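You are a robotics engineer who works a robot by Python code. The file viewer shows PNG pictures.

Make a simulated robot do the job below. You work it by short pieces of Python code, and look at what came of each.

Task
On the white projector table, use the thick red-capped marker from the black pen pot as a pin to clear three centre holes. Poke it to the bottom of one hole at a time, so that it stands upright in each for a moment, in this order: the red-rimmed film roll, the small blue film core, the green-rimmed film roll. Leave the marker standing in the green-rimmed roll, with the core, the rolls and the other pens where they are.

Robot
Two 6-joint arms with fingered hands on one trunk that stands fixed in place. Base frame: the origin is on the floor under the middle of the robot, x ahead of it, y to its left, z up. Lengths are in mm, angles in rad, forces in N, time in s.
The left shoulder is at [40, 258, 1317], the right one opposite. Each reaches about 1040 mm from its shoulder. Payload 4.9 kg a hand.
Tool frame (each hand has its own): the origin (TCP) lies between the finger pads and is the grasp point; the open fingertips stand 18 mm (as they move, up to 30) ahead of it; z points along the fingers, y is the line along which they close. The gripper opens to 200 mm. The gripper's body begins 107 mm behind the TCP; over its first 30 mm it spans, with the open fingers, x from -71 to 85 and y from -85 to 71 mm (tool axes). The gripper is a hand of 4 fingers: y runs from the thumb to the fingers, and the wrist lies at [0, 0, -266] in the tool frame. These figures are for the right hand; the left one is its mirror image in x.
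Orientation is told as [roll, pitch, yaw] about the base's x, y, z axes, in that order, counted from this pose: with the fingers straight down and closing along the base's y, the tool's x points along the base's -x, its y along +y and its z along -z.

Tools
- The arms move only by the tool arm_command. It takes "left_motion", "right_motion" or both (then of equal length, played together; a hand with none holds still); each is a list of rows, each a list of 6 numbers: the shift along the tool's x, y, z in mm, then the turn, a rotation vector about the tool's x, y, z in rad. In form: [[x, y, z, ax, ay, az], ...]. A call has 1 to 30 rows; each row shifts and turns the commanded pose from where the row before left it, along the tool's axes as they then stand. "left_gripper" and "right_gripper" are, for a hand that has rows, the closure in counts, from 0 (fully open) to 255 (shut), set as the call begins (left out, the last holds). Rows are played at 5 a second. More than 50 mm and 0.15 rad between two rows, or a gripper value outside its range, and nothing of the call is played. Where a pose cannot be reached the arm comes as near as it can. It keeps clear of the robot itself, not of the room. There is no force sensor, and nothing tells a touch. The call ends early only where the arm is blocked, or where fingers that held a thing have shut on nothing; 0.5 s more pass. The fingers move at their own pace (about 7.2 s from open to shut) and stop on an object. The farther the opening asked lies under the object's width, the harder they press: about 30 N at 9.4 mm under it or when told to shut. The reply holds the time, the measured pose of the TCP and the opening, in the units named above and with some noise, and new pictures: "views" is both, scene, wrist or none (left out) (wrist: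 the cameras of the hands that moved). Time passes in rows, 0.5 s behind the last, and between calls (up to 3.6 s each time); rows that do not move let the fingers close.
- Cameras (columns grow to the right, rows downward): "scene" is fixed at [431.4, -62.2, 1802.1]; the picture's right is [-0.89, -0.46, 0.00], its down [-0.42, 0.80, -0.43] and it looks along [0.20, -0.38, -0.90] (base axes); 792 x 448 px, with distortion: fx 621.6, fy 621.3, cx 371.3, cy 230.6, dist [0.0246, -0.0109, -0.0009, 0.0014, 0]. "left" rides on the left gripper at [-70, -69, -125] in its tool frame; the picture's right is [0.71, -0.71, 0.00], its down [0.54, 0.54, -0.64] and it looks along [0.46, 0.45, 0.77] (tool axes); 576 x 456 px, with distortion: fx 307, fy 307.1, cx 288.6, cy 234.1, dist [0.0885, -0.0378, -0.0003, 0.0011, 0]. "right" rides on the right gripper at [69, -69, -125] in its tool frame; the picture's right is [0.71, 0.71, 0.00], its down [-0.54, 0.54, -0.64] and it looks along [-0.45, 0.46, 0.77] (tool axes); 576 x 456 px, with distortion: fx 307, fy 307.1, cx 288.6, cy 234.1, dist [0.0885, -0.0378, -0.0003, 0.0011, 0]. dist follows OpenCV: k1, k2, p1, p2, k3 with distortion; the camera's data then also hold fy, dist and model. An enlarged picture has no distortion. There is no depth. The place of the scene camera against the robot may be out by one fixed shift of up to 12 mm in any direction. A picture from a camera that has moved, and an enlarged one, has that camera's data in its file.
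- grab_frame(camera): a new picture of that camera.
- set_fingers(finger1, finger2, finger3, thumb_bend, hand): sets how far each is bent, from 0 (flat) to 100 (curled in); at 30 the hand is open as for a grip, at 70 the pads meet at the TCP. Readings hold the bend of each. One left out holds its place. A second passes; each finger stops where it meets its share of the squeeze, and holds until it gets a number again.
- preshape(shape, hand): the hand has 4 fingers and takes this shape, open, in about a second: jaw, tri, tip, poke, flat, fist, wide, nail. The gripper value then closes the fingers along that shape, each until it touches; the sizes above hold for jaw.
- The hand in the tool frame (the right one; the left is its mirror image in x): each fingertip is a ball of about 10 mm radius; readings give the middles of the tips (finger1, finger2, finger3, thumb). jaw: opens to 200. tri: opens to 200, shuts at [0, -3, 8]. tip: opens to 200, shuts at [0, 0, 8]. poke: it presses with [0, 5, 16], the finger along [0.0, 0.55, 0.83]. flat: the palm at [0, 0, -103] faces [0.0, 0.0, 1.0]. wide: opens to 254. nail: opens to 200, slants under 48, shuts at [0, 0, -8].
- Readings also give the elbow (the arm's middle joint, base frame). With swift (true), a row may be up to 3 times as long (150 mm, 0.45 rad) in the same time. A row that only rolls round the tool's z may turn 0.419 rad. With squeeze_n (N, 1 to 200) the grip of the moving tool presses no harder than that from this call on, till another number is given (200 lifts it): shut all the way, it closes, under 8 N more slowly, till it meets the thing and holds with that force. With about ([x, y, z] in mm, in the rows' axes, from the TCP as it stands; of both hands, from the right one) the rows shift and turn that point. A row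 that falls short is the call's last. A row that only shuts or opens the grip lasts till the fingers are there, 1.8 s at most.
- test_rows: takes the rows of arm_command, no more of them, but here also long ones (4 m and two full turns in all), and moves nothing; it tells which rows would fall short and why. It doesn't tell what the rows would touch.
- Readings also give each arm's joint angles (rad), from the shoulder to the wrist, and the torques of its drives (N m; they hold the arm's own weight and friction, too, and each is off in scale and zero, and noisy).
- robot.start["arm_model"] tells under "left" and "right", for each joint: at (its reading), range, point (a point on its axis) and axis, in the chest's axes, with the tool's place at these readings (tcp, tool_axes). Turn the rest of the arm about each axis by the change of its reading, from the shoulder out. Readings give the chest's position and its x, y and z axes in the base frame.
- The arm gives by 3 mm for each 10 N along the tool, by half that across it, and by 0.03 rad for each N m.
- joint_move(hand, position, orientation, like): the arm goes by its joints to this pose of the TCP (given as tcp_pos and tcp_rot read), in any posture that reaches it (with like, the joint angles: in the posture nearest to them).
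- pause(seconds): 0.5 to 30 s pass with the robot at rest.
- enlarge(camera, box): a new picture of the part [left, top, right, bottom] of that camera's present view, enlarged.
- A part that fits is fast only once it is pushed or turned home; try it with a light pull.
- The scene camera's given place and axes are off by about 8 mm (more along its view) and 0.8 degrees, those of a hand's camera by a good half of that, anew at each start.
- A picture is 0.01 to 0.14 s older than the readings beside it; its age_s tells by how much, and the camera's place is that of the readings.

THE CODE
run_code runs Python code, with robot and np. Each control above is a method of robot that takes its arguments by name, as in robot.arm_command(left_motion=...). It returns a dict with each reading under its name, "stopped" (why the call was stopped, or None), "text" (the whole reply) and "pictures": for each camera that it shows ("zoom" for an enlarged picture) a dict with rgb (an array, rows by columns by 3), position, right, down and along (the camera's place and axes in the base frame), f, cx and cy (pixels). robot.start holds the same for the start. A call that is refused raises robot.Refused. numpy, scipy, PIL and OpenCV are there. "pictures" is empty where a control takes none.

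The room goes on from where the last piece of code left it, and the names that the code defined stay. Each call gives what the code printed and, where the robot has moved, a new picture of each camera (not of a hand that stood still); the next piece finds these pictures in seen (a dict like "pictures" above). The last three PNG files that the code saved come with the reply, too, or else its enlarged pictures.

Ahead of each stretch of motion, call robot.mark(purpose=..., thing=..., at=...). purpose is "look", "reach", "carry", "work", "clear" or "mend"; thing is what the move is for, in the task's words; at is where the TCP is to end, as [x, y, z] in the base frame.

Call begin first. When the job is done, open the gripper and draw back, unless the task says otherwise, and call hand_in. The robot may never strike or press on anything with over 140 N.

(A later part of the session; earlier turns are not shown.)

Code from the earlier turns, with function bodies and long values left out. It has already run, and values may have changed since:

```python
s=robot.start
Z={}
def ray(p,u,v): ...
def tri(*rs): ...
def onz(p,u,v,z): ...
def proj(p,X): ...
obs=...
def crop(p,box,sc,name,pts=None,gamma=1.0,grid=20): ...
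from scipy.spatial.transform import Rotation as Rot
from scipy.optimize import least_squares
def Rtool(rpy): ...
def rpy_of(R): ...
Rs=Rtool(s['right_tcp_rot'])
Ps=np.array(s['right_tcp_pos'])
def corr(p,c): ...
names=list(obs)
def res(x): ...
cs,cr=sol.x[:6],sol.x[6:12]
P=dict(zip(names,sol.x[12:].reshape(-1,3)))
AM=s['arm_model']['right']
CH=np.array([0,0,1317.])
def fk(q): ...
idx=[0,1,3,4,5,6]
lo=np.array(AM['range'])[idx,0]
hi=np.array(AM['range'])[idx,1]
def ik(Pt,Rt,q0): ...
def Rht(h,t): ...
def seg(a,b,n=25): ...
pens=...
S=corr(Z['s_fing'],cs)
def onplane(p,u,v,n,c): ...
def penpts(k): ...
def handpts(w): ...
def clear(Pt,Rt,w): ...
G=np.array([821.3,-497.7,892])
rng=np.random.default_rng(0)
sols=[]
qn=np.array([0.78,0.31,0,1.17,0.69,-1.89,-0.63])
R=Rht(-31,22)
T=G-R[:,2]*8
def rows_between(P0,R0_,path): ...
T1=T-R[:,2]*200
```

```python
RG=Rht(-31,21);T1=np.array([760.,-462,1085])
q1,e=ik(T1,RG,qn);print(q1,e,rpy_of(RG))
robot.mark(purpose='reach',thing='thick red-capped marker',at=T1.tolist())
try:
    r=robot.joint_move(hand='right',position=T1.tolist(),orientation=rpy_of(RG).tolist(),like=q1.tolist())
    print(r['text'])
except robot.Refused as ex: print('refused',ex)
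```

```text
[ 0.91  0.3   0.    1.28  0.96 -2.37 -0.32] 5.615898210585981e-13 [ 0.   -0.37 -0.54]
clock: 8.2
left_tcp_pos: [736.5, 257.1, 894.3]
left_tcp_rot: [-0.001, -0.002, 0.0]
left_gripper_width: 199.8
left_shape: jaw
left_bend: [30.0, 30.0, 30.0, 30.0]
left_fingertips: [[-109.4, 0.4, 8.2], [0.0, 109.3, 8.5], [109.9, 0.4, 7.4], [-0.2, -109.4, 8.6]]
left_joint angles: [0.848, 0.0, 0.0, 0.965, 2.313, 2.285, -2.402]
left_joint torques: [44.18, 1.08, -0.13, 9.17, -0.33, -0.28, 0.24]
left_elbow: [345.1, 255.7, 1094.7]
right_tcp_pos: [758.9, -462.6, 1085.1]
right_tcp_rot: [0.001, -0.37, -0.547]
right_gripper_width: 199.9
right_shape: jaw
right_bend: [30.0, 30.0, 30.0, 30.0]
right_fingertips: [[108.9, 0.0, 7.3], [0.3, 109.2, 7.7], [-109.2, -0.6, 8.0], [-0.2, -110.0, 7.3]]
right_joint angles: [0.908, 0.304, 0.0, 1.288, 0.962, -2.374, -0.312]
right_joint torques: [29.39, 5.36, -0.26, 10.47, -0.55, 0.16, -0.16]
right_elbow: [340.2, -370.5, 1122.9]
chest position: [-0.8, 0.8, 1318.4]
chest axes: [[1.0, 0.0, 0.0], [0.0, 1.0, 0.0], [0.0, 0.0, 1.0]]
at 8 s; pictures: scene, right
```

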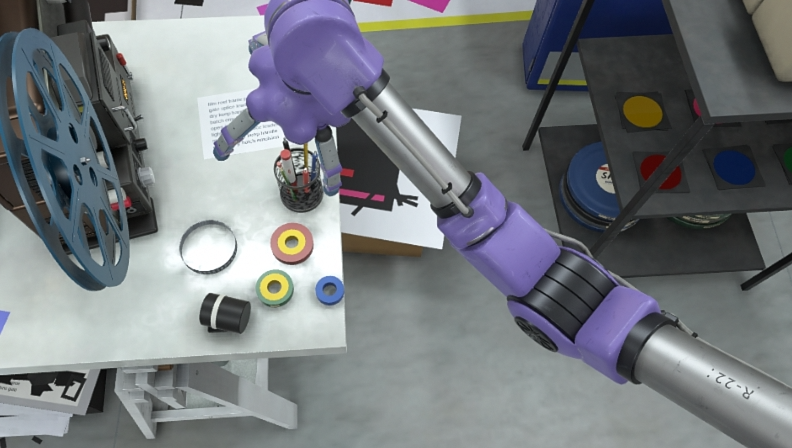

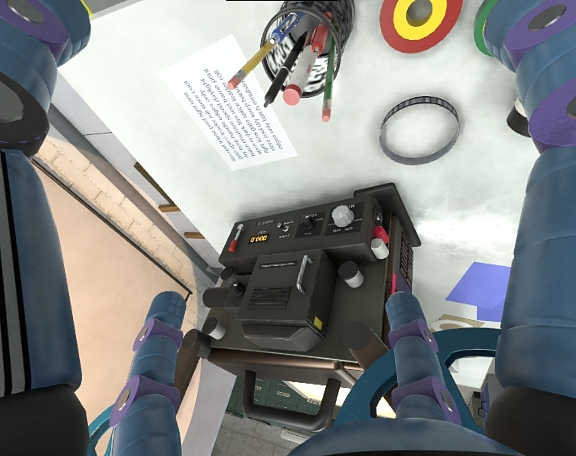

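```python
r1=r
Z['1']=seen['right']
Z['1_pot']=robot.enlarge(camera='right',box=[205,0,375,130])['pictures']['zoom']
Z['1_red']=robot.enlarge(camera='right',box=[365,0,475,80])['pictures']['zoom']
Z['1_pap']=robot.enlarge(camera='right',box=[140,20,320,180])['pictures']['zoom']
Z['s1_fing']=robot.enlarge(camera='scene',box=[195,105,365,205])['pictures']['zoom']
for k in ('1','1_pot','1_red'): print({a:b for a,b in Z[k].items() if a!='rgb'})
pp=proj(corr(Z['1_pot'],cr),np.array([P[k] for k in names[:6]]));print(pp)
crop(Z['1_pot'],(40,40,500,454),2,'a.png',pts=pp)
crop(Z['1_red'],(0,0,576,454),1.5,'b.png',pts=proj(corr(Z['1_red'],cr),P['R']))
crop(Z['s1_fing'],(0,0,792,447),1.5,'c.png',pts=proj(corr(Z['s1_fing'],cs),np.array(r['right_tcp_pos'])+np.array(r['right_fingertips'])@Rtool(r['right_tcp_rot']).T))
```

```text
{'position': array([ 630.1, -464.5, 1177.4]), 'right': array([-0.2 ,  0.95, -0.25]), 'down': array([0.51, 0.32, 0.8 ]), 'along': array([ 0.83,  0.03, -0.55]), 'f': 307.0, 'cx': 288.6, 'cy': 234.1, 'fy': 307.1, 'dist': array([ 0.09, -0.04, -0.  ,  0.  ,  0.  ]), 'model': 'radial', 'age_s': 0.04}
{'position': array([ 630.1, -464.5, 1177.4]), 'right': array([-0.2 ,  0.95, -0.25]), 'down': array([0.51, 0.32, 0.8 ]), 'along': array([ 0.83,  0.03, -0.55]), 'f': 1056.3, 'cx': 283.5, 'cy': 775.2, 'age_s': 0.04}
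{'position': array([ 630.1, -464.5, 1177.4]), 'right': array([-0.2 ,  0.95, -0.25]), 'down': array([0.51, 0.32, 0.8 ]), 'along': array([ 0.83,  0.03, -0.55]), 'f': 1670.8, 'cx': -398.7, 'cy': 1226.1, 'age_s': 0.04}
[[279.65 317.07]
 [ 75.53 282.91]
 [396.09 388.42]
 [192.65 345.39]
 [215.66 137.73]
 [359.93 177.52]]
at 8 s; pictures: a.png, b.png, c.png
```

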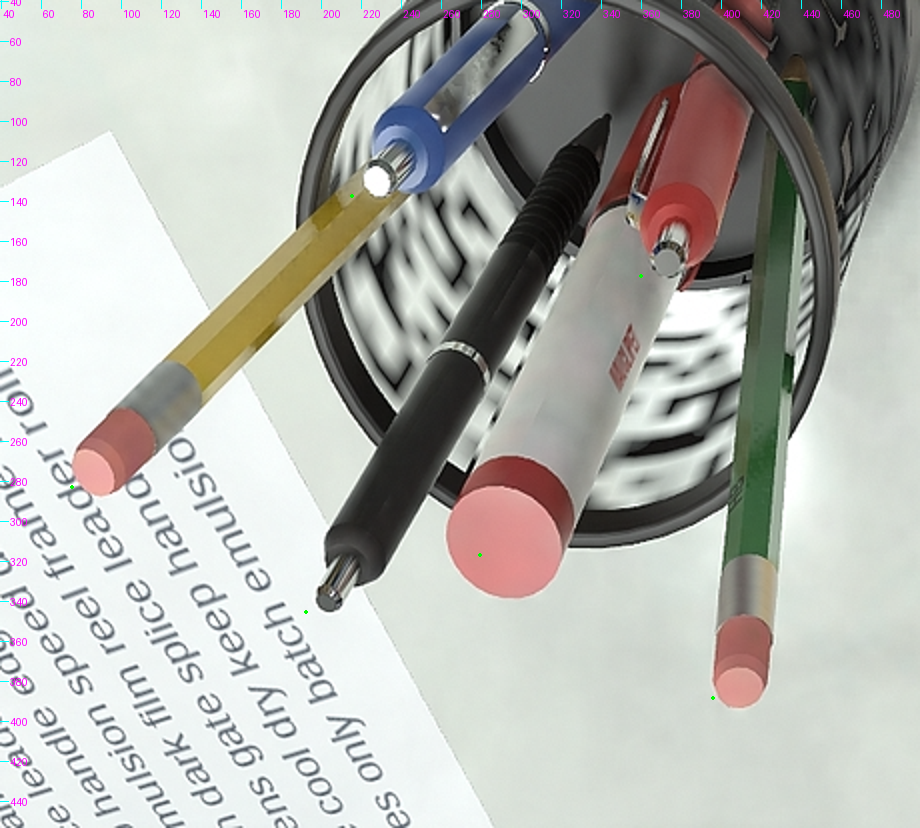

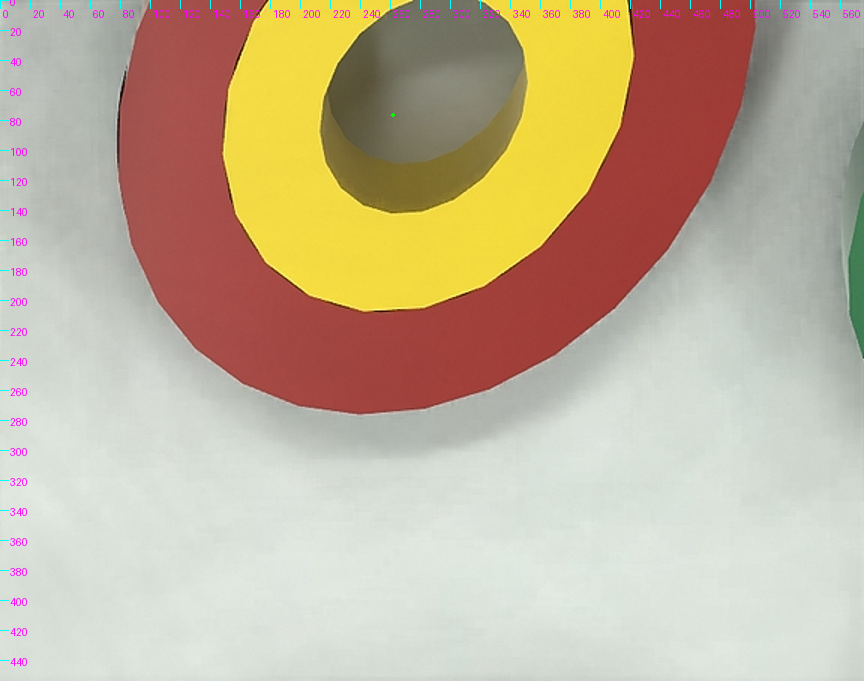

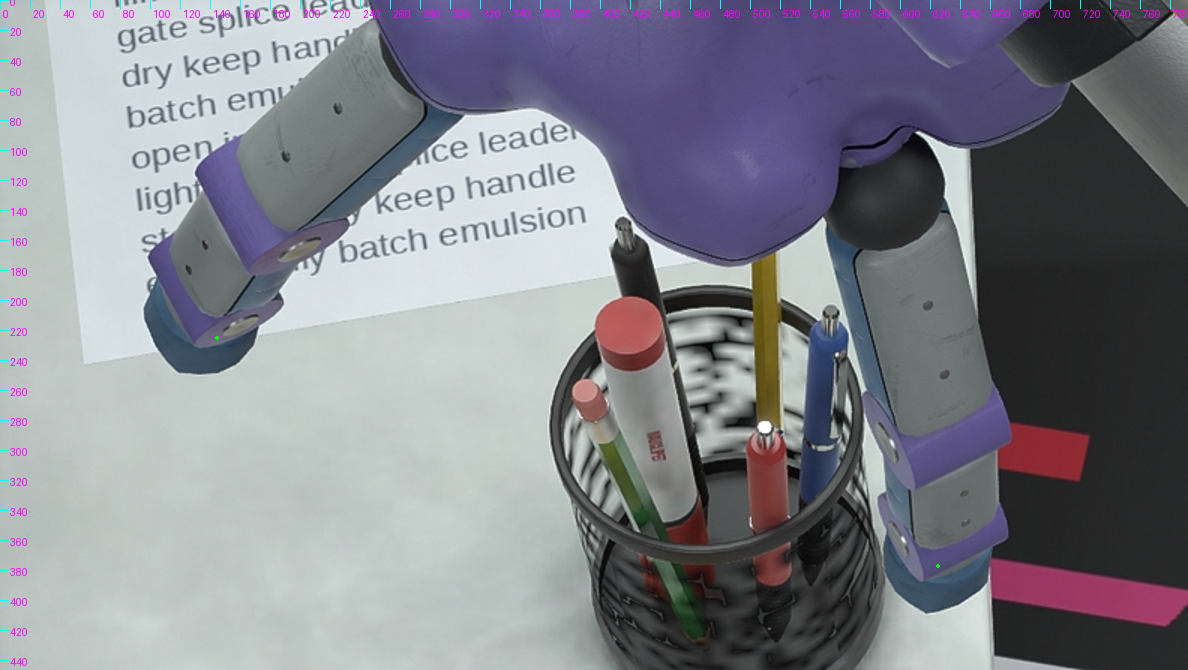

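```python
obs={k:list(v) for k,v in obs.items()}
for k,uv in dict(marker=(292,310),yellow=(87.5,275.5),green=(409,383),black=(204,339),blue=(228,130),redpen=(373,169)).items(): obs[k].append(('1_pot',)+uv)
obs['R'].append(('1_red',281,71))
def pose(r): return np.array(r['right_tcp_pos']),Rtool(r['right_tcp_rot'])
def tipw(r,i): p,R=pose(r);return p+R@np.array(r['right_fingertips'][i])
known=[('s_fing',157,318,tipw(s,1),6),('s_fing',597,402,tipw(s,0),6),('s_hand',238,158,tipw(s,2),6),('s1_fing',133,212,tipw(r1,1),6),('s1_fing',624,372,tipw(r1,0),6),
('r_f3',303,76,tipw(s,2),6),('r_f2',232,84,tipw(s,1),6)]
def vid(c): return 's' if c[0]=='s' else c.split('_')[0]
def BA(verbose=True):
    global cs,cr,P,dv
    names=list(obs);views=sorted({vid(c) for k in obs for c,_,_ in obs[k]}-{'s'})
    X0=np.array([tri(*[ray(Z[c],u,v) for c,u,v in obs[k]])[0] for k in names]);nv=len(views)
    def un(x): return x[:6],x[6:12],dict(zip(views,x[12:12+6*nv].reshape(-1,6))),x[12+6*nv:].reshape(-1,3)
    def res(x,pr=False):
        cs,cr,dv,X=un(x);r=[];C={}
        def cam(c):
            if c not in C: C[c]=corr(Z[c],cs if c[0]=='s' else cr+dv[vid(c)])
            return C[c]
        for k,Pp in zip(names,X):
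            e=[(proj(cam(c),Pp)[0]-[u,v]) for c,u,v in obs[k]]
            if pr: print(k,Pp,np.round(np.ravel(e),1))
            r+=list(np.ravel(e)/(1.0 if '_' not in k else 3))
        for c,u,v,W,sg in known:
            e=proj(corr(Z[c],cs if c[0]=='s' else cr),W)[0]-[u,v];r+=list(e/sg)
            if pr: print(c,e)
        r+=list(cs[:3]/8)+list(cs[3:]/0.01)+list(cr[:3]/3)+list(cr[3:]/0.006)
        for d in dv.values(): r+=list(d[:3]/.5)+list(d[3:]/.0015)
        i=names.index
        r+=[(X[i('R'),2]-X[i('G'),2])/.5,(X[i('R'),2]-X[i('B'),2])/.5]
        return np.array(r)
    sol=least_squares(res,np.r_[np.zeros(12+6*nv),X0.ravel()],x_scale='jac')
    cs,cr,dv,X=un(sol.x);P=dict(zip(names,X))
    if verbose: res(sol.x,True)
    print('cs',cs[:3],cs[3:]*57.3,'cr',cr[:3],cr[3:]*57.3,sol.cost)
    for k,d in dv.items(): print(k,d[:3],d[3:]*57.3)
    cov=np.linalg.inv(sol.jac.T@sol.jac);print('sd marker',np.sqrt(np.diag(cov))[12+6*nv:15+6*nv])
BA()
```

```text
marker [ 819.11 -496.62  899.65] [ 0.5  1.2 -0.3  0.1 -0.5  0.6]
yellow [ 805.44 -545.47  935.13] [-0.1 -0.4  0.3 -0.1 -0.  -0.1]
green [ 803.35 -458.73  935.06] [-0.4  0.1 -0.   0.3 -0.1 -0.5]
black [ 833.42 -519.1   905.93] [ 0.2 -0.1  0.3 -0.3 -0.2  0.3]
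blue [ 774.23 -521.53  905.46] [-0.  -0.6 -0.1 -0.1  0.4 -0.1]
redpen [ 771.36 -484.36  905.24] [ 0.5 -0.3 -0.1 -0.3  0.3  0.4]
R [ 766.05 -402.16  775.85] [-0.7 -0.4  0.3  0.2 -0.1 -0.4]
G [ 747.86 -314.69  775.91] [ 0.   0.2 -0.2  0. ]
B [ 660.85 -356.3   775.84] [ 0.2  0.3 -0.2  0.2]
blue_t [ 788.29 -512.88  764.07] [-0.1 -0.4  0.2 -0.2]
red_t [ 788.03 -493.05  763.61] [-0.3 -1.   0.6 -0.5]
green_t [ 804.01 -482.4   761.22] [-0.4 -1.5  0.8 -0.7]
marker_b [ 821.34 -496.29  763.55] [ 0.7  3.2 -1.8  1.4]
s_fing [-1.31  1.59]
s_fing [-5.26 -5.53]
s_hand [1.29 1.31]
s1_fing [3.83 3.43]
s1_fing [-3.04 -1.58]
r_f3 [ 3.69 -3.71]
r_f2 [-2.01  0.86]
cs [1.1  0.86 3.22] [-0.46  0.2  -0.48] cr [ 0.46 -0.64  6.88] [ 0.05  0.18 -0.29] 10.372694693087897
1 [-0.09 -0.   -0.02] [ 0.01 -0.01 -0.04]
r [0.07 0.06 0.13] [-0.02  0.02  0.01]
sd marker [1.65 1.15 1.75]
at 8 s; pictures: none, as the robot has not moved
```

```python
def smooth(n): 
    t=np.arange(1,n+1)/n;return t*t*(3-2*t)
def line(P0,P1,n): return [P0+(P1-P0)*a for a in smooth(n)]
def brief(r): print({k:r[k] for k in r if k.startswith('right') or k in('clock','stopped')})
G=np.array([819.3,-496.6,888.5]);TG=G-RG[:,2]*8;T2=TG+[0,0,65]
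robot.mark(purpose='reach',thing='thick red-capped marker',at=T2.tolist())
r=robot.preshape(shape='tip',hand='right');brief(r)
p,R=pose(r)
r=robot.arm_command(right_motion=rows_between(p,R,[(x,R) for x in line(p,T2,27)]),right_gripper=220);brief(r)
print(T2)
```

```text
{'stopped': None, 'clock': 9.2, 'right_tcp_pos': [759.3, -461.2, 1085.6], 'right_tcp_rot': [0.001, -0.369, -0.547], 'right_gripper_width': 199.9, 'right_shape': 'tip', 'right_bend': [0.0, 30.0, 0.0, 30.0], 'right_fingertips': [[144.4, -0.3, -12.0], [0.3, 109.2, 7.7], [-143.4, 0.6, -11.8], [-0.2, -110.0, 7.3]], 'right_joint angles': [0.909, 0.304, 0.0, 1.285, 0.958, -2.37, -0.316], 'right_joint torques': [28.81, 5.46, -0.28, 11.27, -0.36, 0.08, -0.16], 'right_elbow': [339.7, -370.5, 1122.8]}
{'stopped': None, 'clock': 17.6, 'right_tcp_pos': [818.1, -495.8, 959.2], 'right_tcp_rot': [0.001, -0.369, -0.547], 'right_gripper_width': 26.7, 'right_shape': 'tip', 'right_bend': [0.0, 65.0, 0.0, 65.0], 'right_fingertips': [[146.3, -0.5, -14.0], [0.0, 23.7, 7.5], [-146.0, 0.2, -13.8], [0.3, -24.1, 7.6]], 'right_joint angles': [0.953, 0.29, 0.0, 0.864, 0.607, -1.792, -0.672], 'right_joint torques': [31.69, 5.1, -0.26, 12.24, -0.44, 0.29, -0.16], 'right_elbow': [347.7, -363.1, 1138.0], "right joints allow a turn about the tool's z of": [3.665, -2.269]}
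[ 816.84 -495.12  960.97]
at 18 s; pictures: scene, right
```

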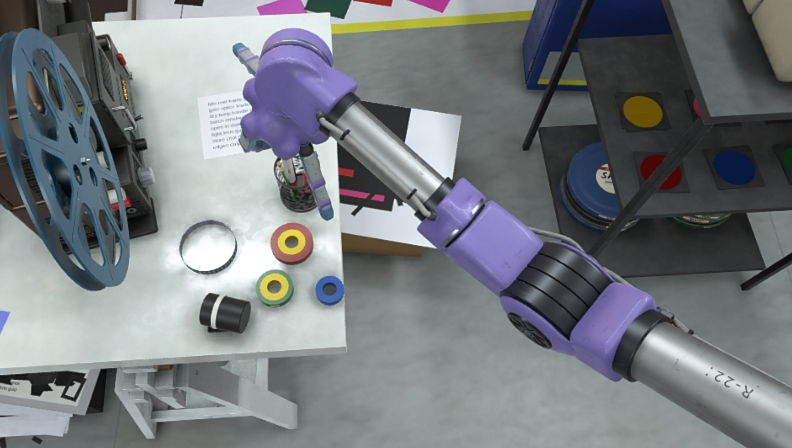

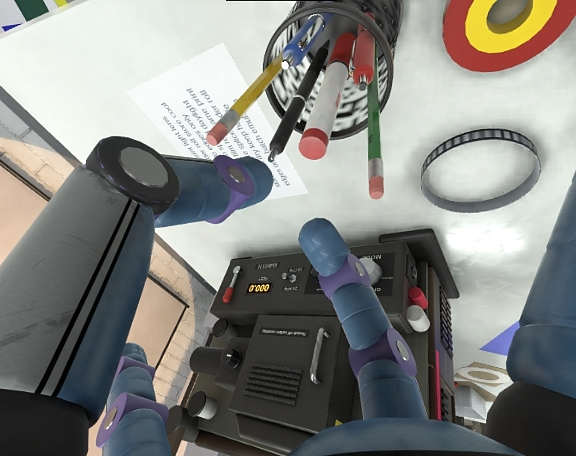

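```python
r2=r
Z['2']=seen['right']
Z['2_pot']=robot.enlarge(camera='right',box=[195,45,400,205])['pictures']['zoom']
Z['2_tips']=robot.enlarge(camera='right',box=[205,140,385,295])['pictures']['zoom']
Z['2_red']=robot.enlarge(camera='right',box=[435,0,575,85])['pictures']['zoom']
for k in ('2','2_pot','2_red'): print(Z[k]['position'],Z[k]['along']*1000)
p,R=pose(r2);print(R.T@(Z['2']['position']-p)); p,R=pose(r1);print(R.T@(Z['1']['position']-p));p,R=pose(s);print(R.T@(Z['r']['position']-p))
pp=proj(corr(Z['2_pot'],cr),np.array([P[k] for k in names[:6]]));print(pp)
crop(Z['2_pot'],(0,0,576,454),2,'a.png',pts=pp)
pp=proj(corr(Z['2_tips'],cr),np.array([tipw(r2,1),tipw(r2,3)]));print(pp)
crop(Z['2_tips'],(0,0,576,454),2,'b.png',pts=pp,gamma=.7)
pp=proj(corr(Z['2_red'],cr),np.array([P['R']+[rr*np.cos(a),rr*np.sin(a),0] for rr in (12.5,25) for a in np.linspace(0,6.28,24)]))
crop(Z['2_red'],(0,0,576,454),2,'c.png',pts=pp)
```

```text
[ 686.  -498.1 1053.1] [ 834.8   27.2 -550. ]
[ 686.  -498.1 1053.1] [ 834.8   27.2 -550. ]
[ 686.  -498.1 1053.1] [ 834.8   27.2 -550. ]
[  70.25  -70.55 -127.91]
[  68.26  -68.49 -125.55]
[  69.88  -69.24 -125.53]
[[324.42 287.22]
 [ 44.56 266.36]
 [502.66 418.07]
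 [207.81 319.04]
 [247.49  62.47]
 [460.49 121.02]]
[[351.67 289.92]
 [162.13 132.88]]
at 18 s; pictures: a.png, b.png, c.png
```

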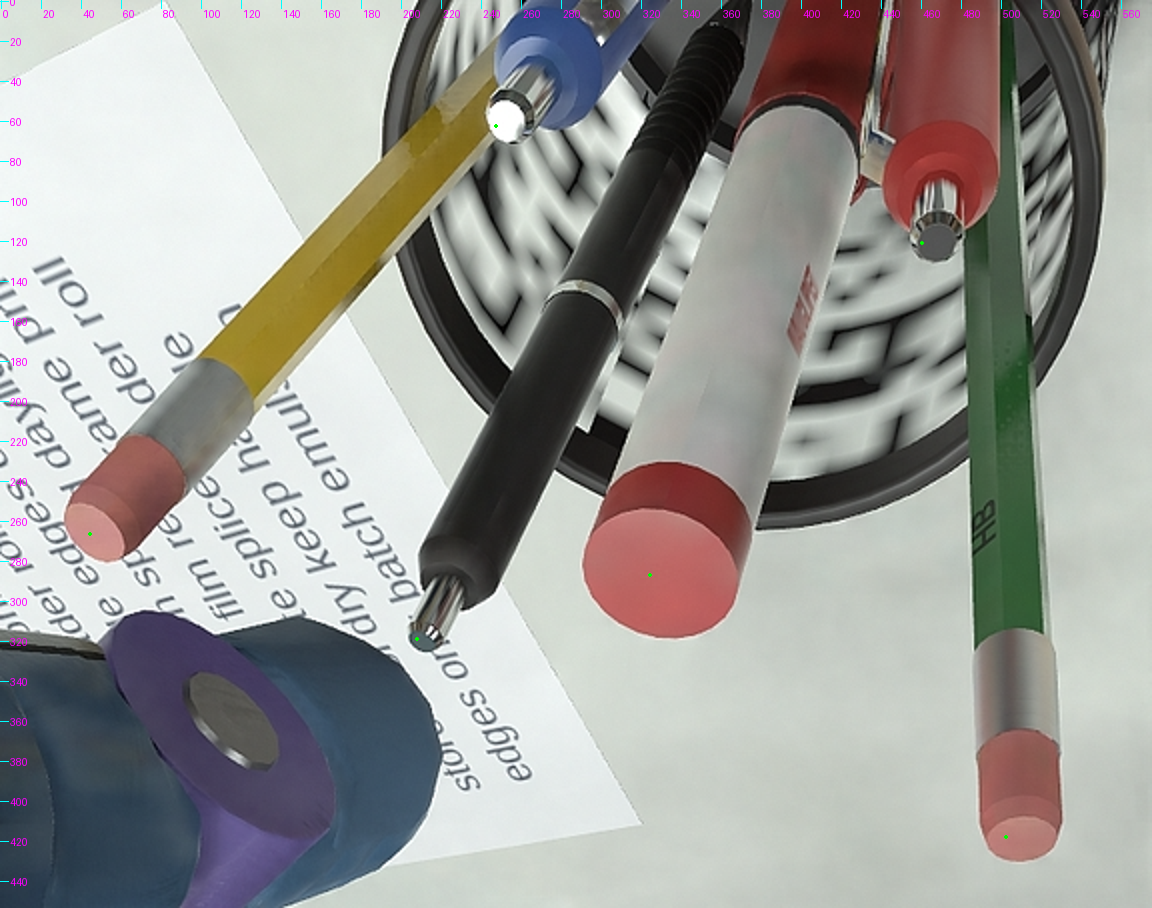

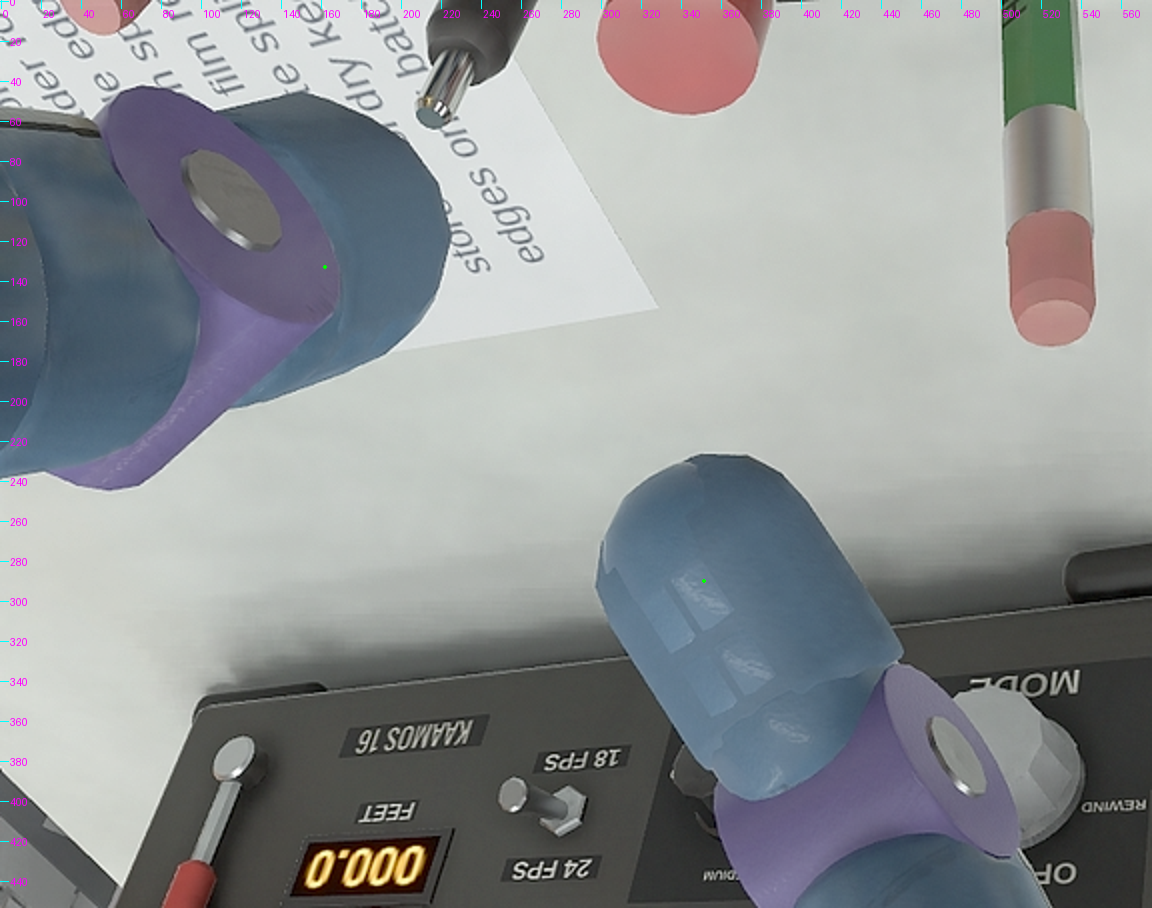

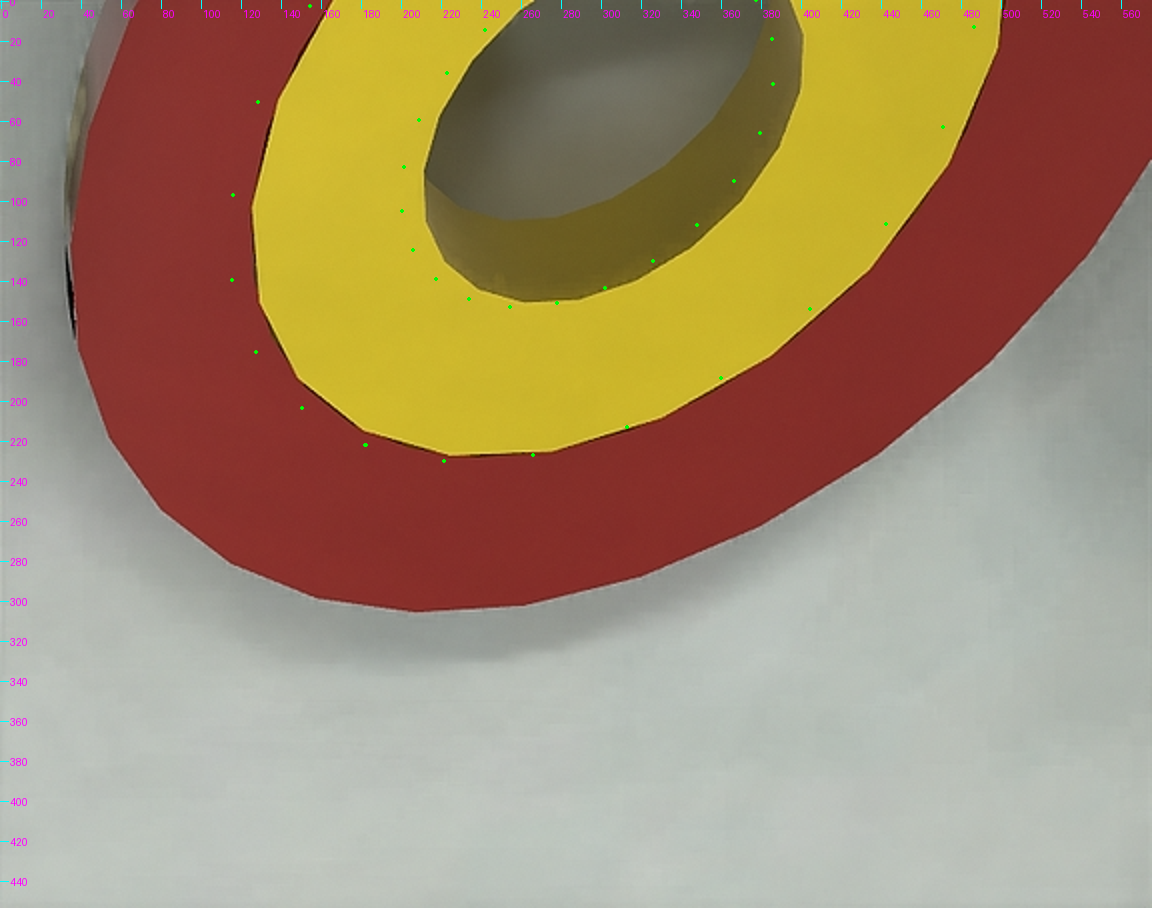

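```python
def camM(p):
    M=np.c_[p['right'],p['down'],p['along']];U,_,Vt=np.linalg.svd(M);return U@Vt
Rm=np.array(AM['tool_axes']).T;U,_,Vt=np.linalg.svd(Rm);Rm=U@Vt
Ctool=Rm.T@(Z['r']['position']-(np.array(AM['tcp'])+CH));Mtool=Rm.T@camM(Z['r']);print(Ctool,Mtool*100)
def cpose(p):
    R=camM(p)@Mtool.T;return p['position']-R@Ctool,R
for k,rr in (('r',s),('1',r1),('2',r2)):
    p,R=cpose(Z[k]);print(p,rpy_of(R)*1000,rr['right_tcp_pos'],rr['right_tcp_rot'],fk(rr['right_joint angles'])[0])
def tw(k,t): p,R=cpose(Z[k]);return p+R@np.array(t)
for k,uv in dict(marker=(330,286),yellow=(46.5,265.5),green=(510,418.5),black=(212,319),blue=(252,60),redpen=(467.5,121)).items(): obs[k].append(('2_pot',)+uv)
c=proj(corr(Z['2_red'],cr),P['R'])[0];obs['R'].append(('2_red',c[0]+12.5,c[1]-2.5))
known=[('s_fing',157,318,tw('r',[0,109.5,7.8]),6),('s_fing',597,402,tw('r',[109.5,0,7.8]),6),('s_hand',238,158,tw('r',[-109.5,0,7.8]),6),('s1_fing',133,212,tw('1',[0,109.5,7.8]),6),('s1_fing',624,372,tw('1',[109.5,0,7.8]),6),
('r_f3',303,76,tw('r',[-109.5,0,7.8]),5),('r_f2',232,84,tw('r',[0,109.5,7.8]),5),('2_tips',357,286,tw('2',[0,23.7,7.7]),4),('2_tips',157.5,119,tw('2',[0,-23.9,7.7]),4)]
BA()
def circ(p,X,rad,n=30):
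    d=X-p['position'];d/=np.linalg.norm(d);a=np.cross(d,[0,0,1]);a/=np.linalg.norm(a);b=np.cross(d,a)
    return proj(p,np.array([X+rad*(a*np.cos(t)+b*np.sin(t)) for t in np.linspace(0,6.28,n)]))
C=corr(Z['2_tips'],cr)
crop(Z['2_tips'],(0,0,576,454),2,'b.png',pts=np.r_[circ(C,tw('2',[0,23.7,7.7]),10.3),circ(C,tw('2',[0,-23.9,7.7]),10.3)],gamma=.7)
```

```text
[  69.63  -68.7  -124.6 ] [[ 70.68 -54.13 -45.53]
 [ 70.74  54.13  45.45]
 [  0.04 -64.34  76.55]]
[ 486.4 -554.  1049.1] [   0.07    0.12 -494.96] [486.8, -553.7, 1048.1] [0.0, 0.001, -0.496] [ 486.42 -553.8  1049.19]
[ 759.7  -462.53 1086.33] [   1.6  -368.28 -545.31] [758.9, -462.6, 1085.1] [0.001, -0.37, -0.547] [ 759.69 -461.8  1086.21]
[ 815.56 -496.03  961.97] [   1.4  -367.91 -544.46] [818.1, -495.8, 959.2] [0.001, -0.369, -0.547] [ 816.75 -495.18  960.75]
marker [ 819.19 -495.68  901.87] [ 0.8  1.6 -0.1 -0.2 -0.2  0.2 -0.5  0.6]
yellow [ 805.71 -544.55  937.28] [-0.  -0.5 -0.1  0.1 -0.6 -0.3  0.7  0. ]
green [ 803.49 -458.    937.17] [-0.3  0.1  0.1  0.2  0.3 -0.7 -0.3  0.3]
black [ 833.57 -518.06  908.16] [ 0.2  0.2  0.4 -0.2 -0.2  0.4 -0.3 -0. ]
blue [ 774.65 -520.71  907.63] [-0.1 -0.8 -0.3 -0.1  0.1 -0.3  0.4  0.1]
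redpen [ 771.86 -483.57  907.45] [-0.  -0.5 -0.1  0.1  0.4  0.9 -0.  -0.7]
R [ 766.27 -401.52  778.65] [-0.6 -0.4  0.3  0.1  0.2 -0.2 -0.2 -0.2]
G [ 748.08 -314.31  778.7 ] [-0.   0.1 -0.1 -0. ]
B [ 661.39 -355.97  778.58] [ 0.2 -0.   0.   0.2]
blue_t [ 788.57 -511.83  766.97] [-0.  -0.2  0.1 -0.1]
red_t [ 788.29 -492.06  766.5 ] [-0.2 -0.9  0.5 -0.4]
green_t [ 804.21 -481.42  764.12] [-0.4 -1.3  0.7 -0.6]
marker_b [ 821.5  -495.23  766.47] [ 0.8  3.4 -1.9  1.5]
s_fing [1.09 2.03]
s_fing [-0.11 -2.96]
s_hand [2.36 1.22]
s1_fing [1.55 1.89]
s1_fing [-2.42 -0.95]
r_f3 [ 2.77 -5.54]
r_f2 [ 0.38 -3.34]
2_tips [-3.37 -1.46]
2_tips [1.15 5.62]
cs [1.7  0.99 3.59] [-0.42  0.12 -0.52] cr [-0.22  1.01  7.44] [ 0.01  0.3  -0.33] 15.13913899810654
1 [ 0.07 -0.13 -0.3 ] [0.04 0.02 0.01]
2 [-0.14 -0.08  0.29] [-0.   -0.04 -0.03]
r [ 0.11  0.18 -0.04] [-0.05  0.04  0.  ]
sd marker [1.29 0.67 1.19]
at 18 s; pictures: b.png
```

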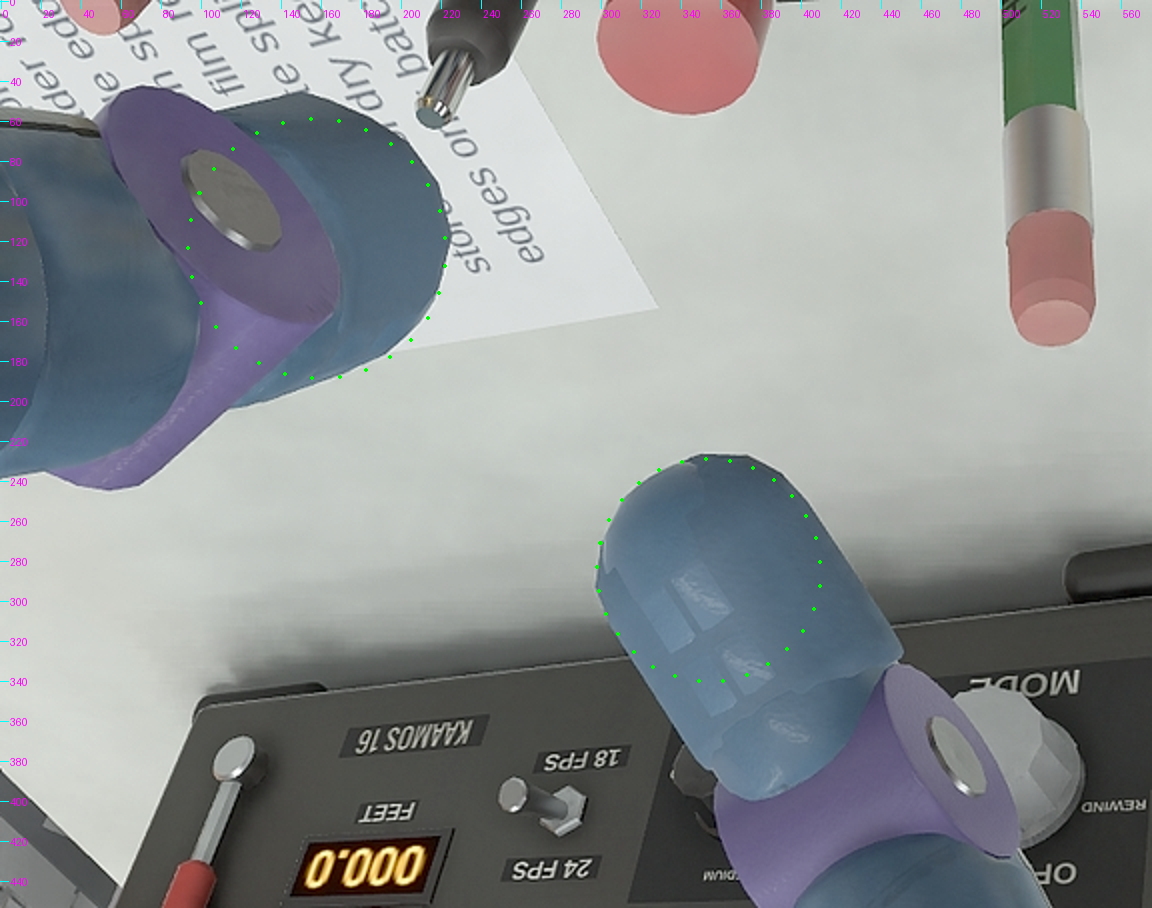

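```python
pens={'yellow':(P['yellow'],[802,-518,765],4),'green':(P['green'],P['green_t'],4),'black':(P['black'],onz(corr(Z['1_pot'],cr),344,97,766),5),'blue':(P['blue'],P['blue_t'],5.5),'red':(P['redpen'],P['red_t'],5.5)}
p,R=cpose(Z['2'])
G=np.array([819.4,-495.7,890.5]);TG=G-R[:,2]*7.7
print(TG,clear(TG,R,27.5))
robot.mark(purpose='reach',thing='thick red-capped marker',at=TG.tolist())
r=robot.arm_command(right_motion=rows_between(p,R,[(x,R) for x in line(p,TG,8)]));brief(r)
```

```text
[ 817.03 -494.27  897.68] {'yellow': 3.9, 'green': 11.4, 'black': 9.9, 'blue': 3.4, 'red': 27.6}
{'stopped': None, 'clock': 19.6, 'right_tcp_pos': [820.2, -493.6, 896.3], 'right_tcp_rot': [0.001, -0.369, -0.547], 'right_gripper_width': 26.7, 'right_shape': 'tip', 'right_bend': [0.0, 65.0, 0.0, 65.0], 'right_fingertips': [[146.3, -0.5, -14.0], [0.0, 23.7, 7.5], [-146.0, 0.2, -13.8], [0.3, -24.1, 7.6]], 'right_joint angles': [0.927, 0.276, 0.0, 0.75, 0.52, -1.607, -0.744], 'right_joint torques': [30.46, 4.84, -0.39, 12.87, -0.47, 0.35, -0.14], 'right_elbow': [348.4, -359.3, 1128.5], "right joints allow a turn about the tool's z of": [3.665, -2.269]}
at 20 s; pictures: scene, right
```

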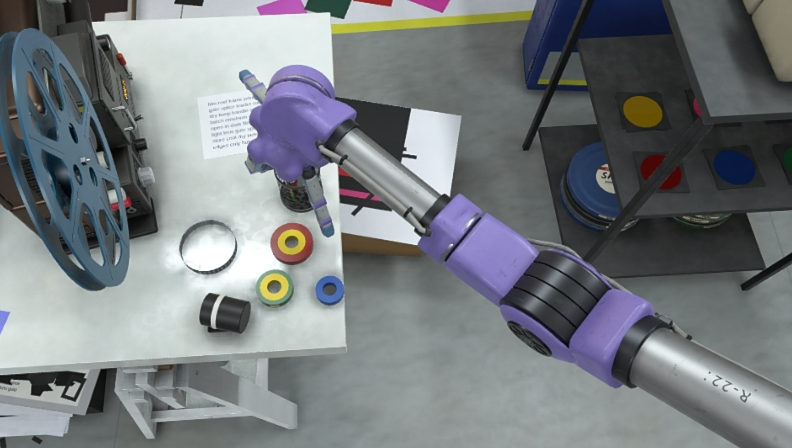

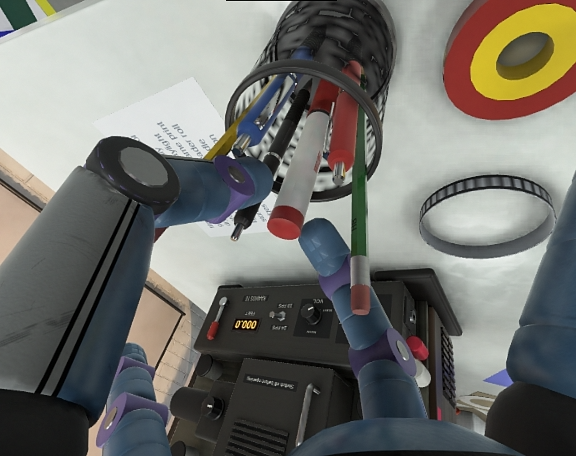

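```python
r3=r
Z['3']=seen['right']
Z['3_pot']=robot.enlarge(camera='right',box=[200,140,400,320])['pictures']['zoom']
Z['3_mk']=robot.enlarge(camera='right',box=[230,45,400,245])['pictures']['zoom']
Z['3_red']=robot.enlarge(camera='right',box=[440,0,575,125])['pictures']['zoom']
p,R=cpose(Z['3']);print(p,rpy_of(R)*1000,fk(r['right_joint angles'])[0])
pp=proj(corr(Z['3_pot'],cr),np.array([P[k] for k in names[:6]]));print(pp)
crop(Z['3_pot'],(0,0,576,454),2,'a.png',pts=pp)
crop(Z['3_mk'],(100,0,500,454),2,'b.png',gamma=.7)
def ring(X,rads=(12.5,25),n=24): return np.array([X+[rr*np.cos(a),rr*np.sin(a),0] for rr in rads for a in np.linspace(0,6.28,n)])
crop(Z['3_red'],(0,0,576,454),2,'c.png',pts=proj(corr(Z['3_red'],cr),ring(P['R'])))
```

```text
[ 817.33 -495.35  896.54] [   0.83 -367.95 -543.36] [ 818.42 -494.63  896.51]
[[ 243.31  231.13]
 [-111.01  264.27]
 [ 435.9   443.02]
 [ 116.41  256.52]
 [ 122.23   38.18]
 [ 380.72  113.2 ]]
at 20 s; pictures: a.png, b.png, c.png
```

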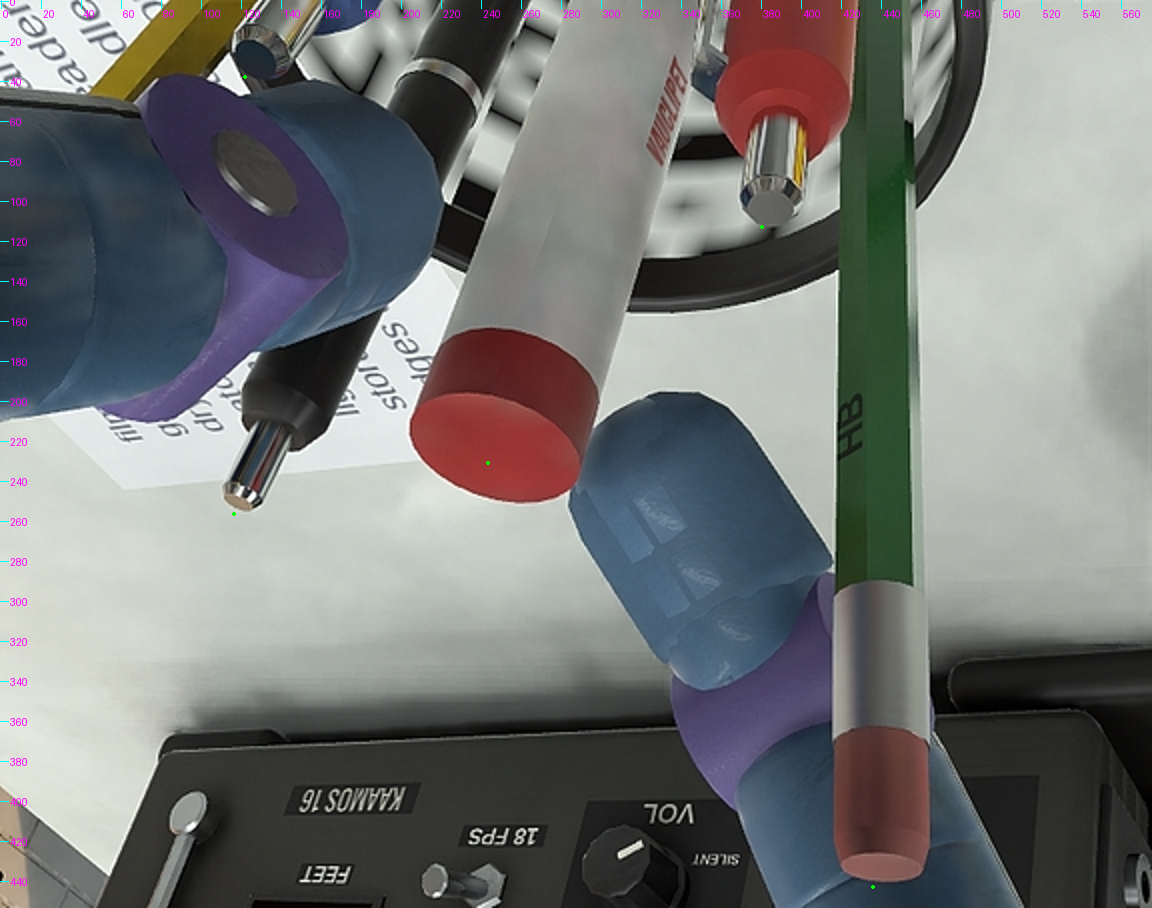

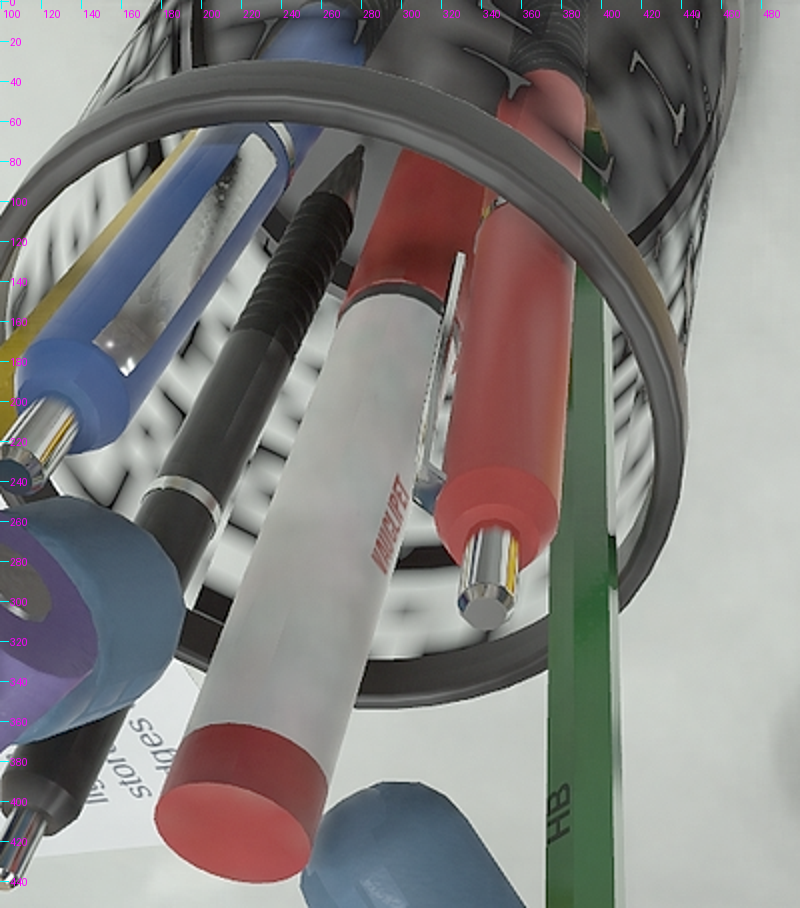

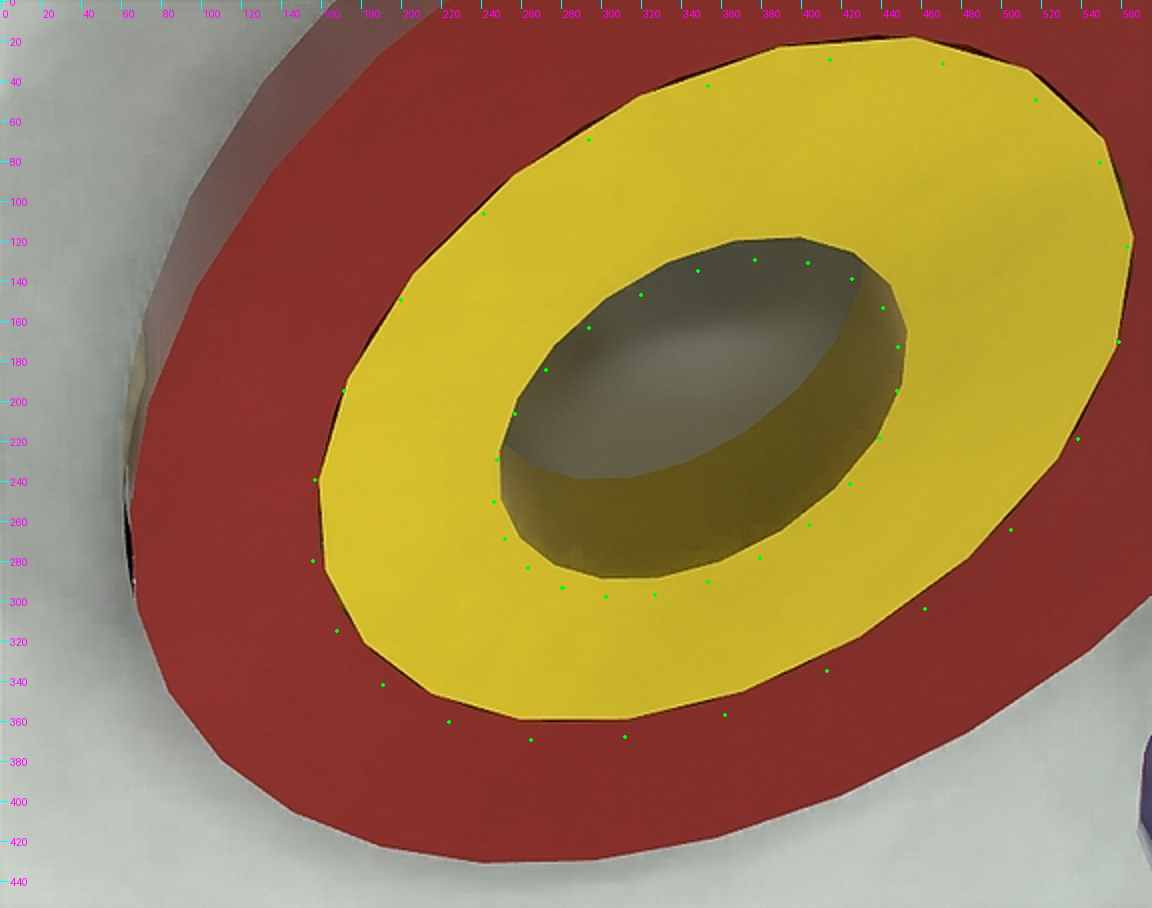

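```python
RD={'r':s,'1':r1,'2':r2,'3':r3}
RAW={}
def fixview(v):
    if v not in RAW: RAW[v]=cpose(Z[v])
    pc,R=RAW[v];rr=RD[v]
    pm=.33*pc+.22*np.array(rr['right_tcp_pos'])+.45*fk(rr['right_joint angles'])[0]
    for k in Z:
        if k[0]!='s' and vid(k)==v: Z[k]['position']=pm+R@Ctool
    return pm
for v in RD: print(v,fixview(v))
for k,uv in dict(marker=(247,223),green=(440,433),black=(120,251),blue=(128.5,29),redpen=(385.5,103)).items(): obs[k].append(('3_pot',)+uv)
c=proj(corr(dict(Z['3_red'],position=RAW['3'][0]+RAW['3'][1]@Ctool),cr),P['R'])[0];obs['R'].append(('3_red',c[0]+3.5,c[1]-10.3))
obs['black_t']=[('1_pot',344,97),('3_mk',281,72)]
def mkknown():
    return [('s_fing',157,318,tw('r',[0,109.5,7.8]),6),('s_fing',597,402,tw('r',[109.5,0,7.8]),6),('s_hand',238,158,tw('r',[-109.5,0,7.8]),6),('s1_fing',133,212,tw('1',[0,109.5,7.8]),6),('s1_fing',624,372,tw('1',[109.5,0,7.8]),6),
('r_f3',303,76,tw('r',[-109.5,0,7.8]),5),('r_f2',232,84,tw('r',[0,109.5,7.8]),5),('2_tips',355,284,tw('2',[0,23.7,7.7]),3),('2_tips',159,120,tw('2',[0,-23.9,7.7]),3)]
known=mkknown()
BA()
def cam(k): return corr(Z[k],cs if k[0]=='s' else cr+dv.get(vid(k),0))
def tpose(v): return cpose(corr(Z[v],dv.get(v,np.zeros(6))))
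p,R=tpose('3');print(p,p+R[:,2]*7.7,P['marker'])
d=P['marker']-(p+R[:,2]*7.7);print('along y',d@R[:,1],'across',d@np.cross(R[:,1],[0,0,1]),'up',d[2])
```

```text
r [ 486.5  -553.85 1048.92]
1 [ 759.52 -462.22 1086.01]
2 [ 816.65 -495.6   960.81]
3 [ 818.45 -494.64  896.48]
marker [ 820.21 -495.09  900.41] [ 0.6  1.6 -0.2 -0.4 -0.2  0.1 -0.6  0.5  0.1  0.3]
yellow [ 806.66 -544.12  936.05] [-0.1 -0.5 -0.1  0.1 -0.3 -0.3  0.5  0. ]
green [ 804.4  -457.37  936.01] [-0.4  0.1 -0.   0.1  0.  -0.8 -0.3  0.3  0.2  0. ]
black [ 834.4  -517.45  907.1 ] [ 0.4  0.1  0.6  0.3 -0.1  0.3 -0.4  0.4  0.1 -0.7]
blue [ 775.51 -520.15  906.33] [-0.3 -0.7 -0.2 -0.1  0.5 -0.   0.7  0.1 -0.6 -0.2]
redpen [ 772.65 -482.97  906.2 ] [-0.1 -0.5 -0.1 -0.   0.3  1.   0.1 -0.9 -0.   0.1]
R [ 766.86 -400.51  777.07] [-0.4 -0.3  0.4 -0.  -0.1 -0.3 -0.2 -0.3  0.1  0.4]
G [ 748.66 -313.04  777.16] [-0.1  0.2 -0.1 -0.1]
B [ 661.75 -354.89  777.07] [ 0.1  0.1 -0.   0.1]
blue_t [ 789.5  -511.1   765.05] [-0.  -0.2  0.1 -0.1]
red_t [ 789.2  -491.27  764.62] [-0.2 -0.9  0.5 -0.4]
green_t [ 805.16 -480.57  762.22] [-0.4 -1.3  0.7 -0.6]
marker_b [ 822.52 -494.42  764.53] [ 0.8  3.4 -1.9  1.5]
black_t [ 823.74 -510.21  764.98] [-0.  0.  0. -0.]
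s_fing [1.22 1.36]
s_fing [-0.89 -3.41]
s_hand [2.7  1.03]
s1_fing [4.59 2.05]
s1_fing [-0.66 -0.98]
r_f3 [ 2.85 -5.88]
r_f2 [ 0.29 -4.42]
2_tips [-1.03 -0.44]
2_tips [0.24 3.65]
cs [ 2.5  -0.1   1.74] [-0.52  0.04 -0.56] cr [-0.55  1.24  7.37] [ 0.04  0.39 -0.29] 16.113996590434162
1 [ 0.16 -0.01  0.05] [ 0.01  0.02 -0.01]
2 [ 0.02 -0.21 -0.03] [ 0.02 -0.01 -0.03]
3 [-0.31  0.08 -0.07] [-0.02 -0.02  0.04]
r [ 0.1   0.03 -0.01] [-0.01  0.03 -0.02]
sd marker [1.11 0.5  0.97]
[ 818.55 -494.93  896.72] [ 820.92 -496.36  889.53] [ 820.21 -495.09  900.41]
along y 0.7318750418166226 across -1.2672955150959089 up 10.878614405777284
at 20 s; pictures: none, as the robot has not moved
```

```python
fw=np.cross(R[:,1],[0,0,1]);Tn=p-0.9*fw+0.6*R[:,1]
robot.mark(purpose='reach',thing='thick red-capped marker',at=Tn.tolist())
r=robot.arm_command(right_motion=rows_between(p,R,[(Tn,R)]*4),right_gripper=255,squeeze_n=15);brief(r)
```

```text
{'stopped': None, 'clock': 20.8, 'right_tcp_pos': [818.5, -493.2, 895.9], 'right_tcp_rot': [0.001, -0.369, -0.547], 'right_gripper_width': 12.4, 'right_shape': 'tip', 'right_bend': [12.0, 68.0, 12.0, 67.0], 'right_fingertips': [[136.3, 0.3, -5.4], [-0.2, 15.6, 7.9], [-135.2, -0.5, -4.3], [0.2, -14.3, 7.7]], 'right_joint angles': [0.922, 0.276, 0.0, 0.757, 0.522, -1.611, -0.74], 'right_joint torques': [31.07, 5.63, -0.41, 12.76, -0.4, 0.26, -0.14], 'right_elbow': [344.5, -361.4, 1125.3], "right joints allow a turn about the tool's z of": [3.665, -2.269]}
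at 21 s; pictures: scene, right
```

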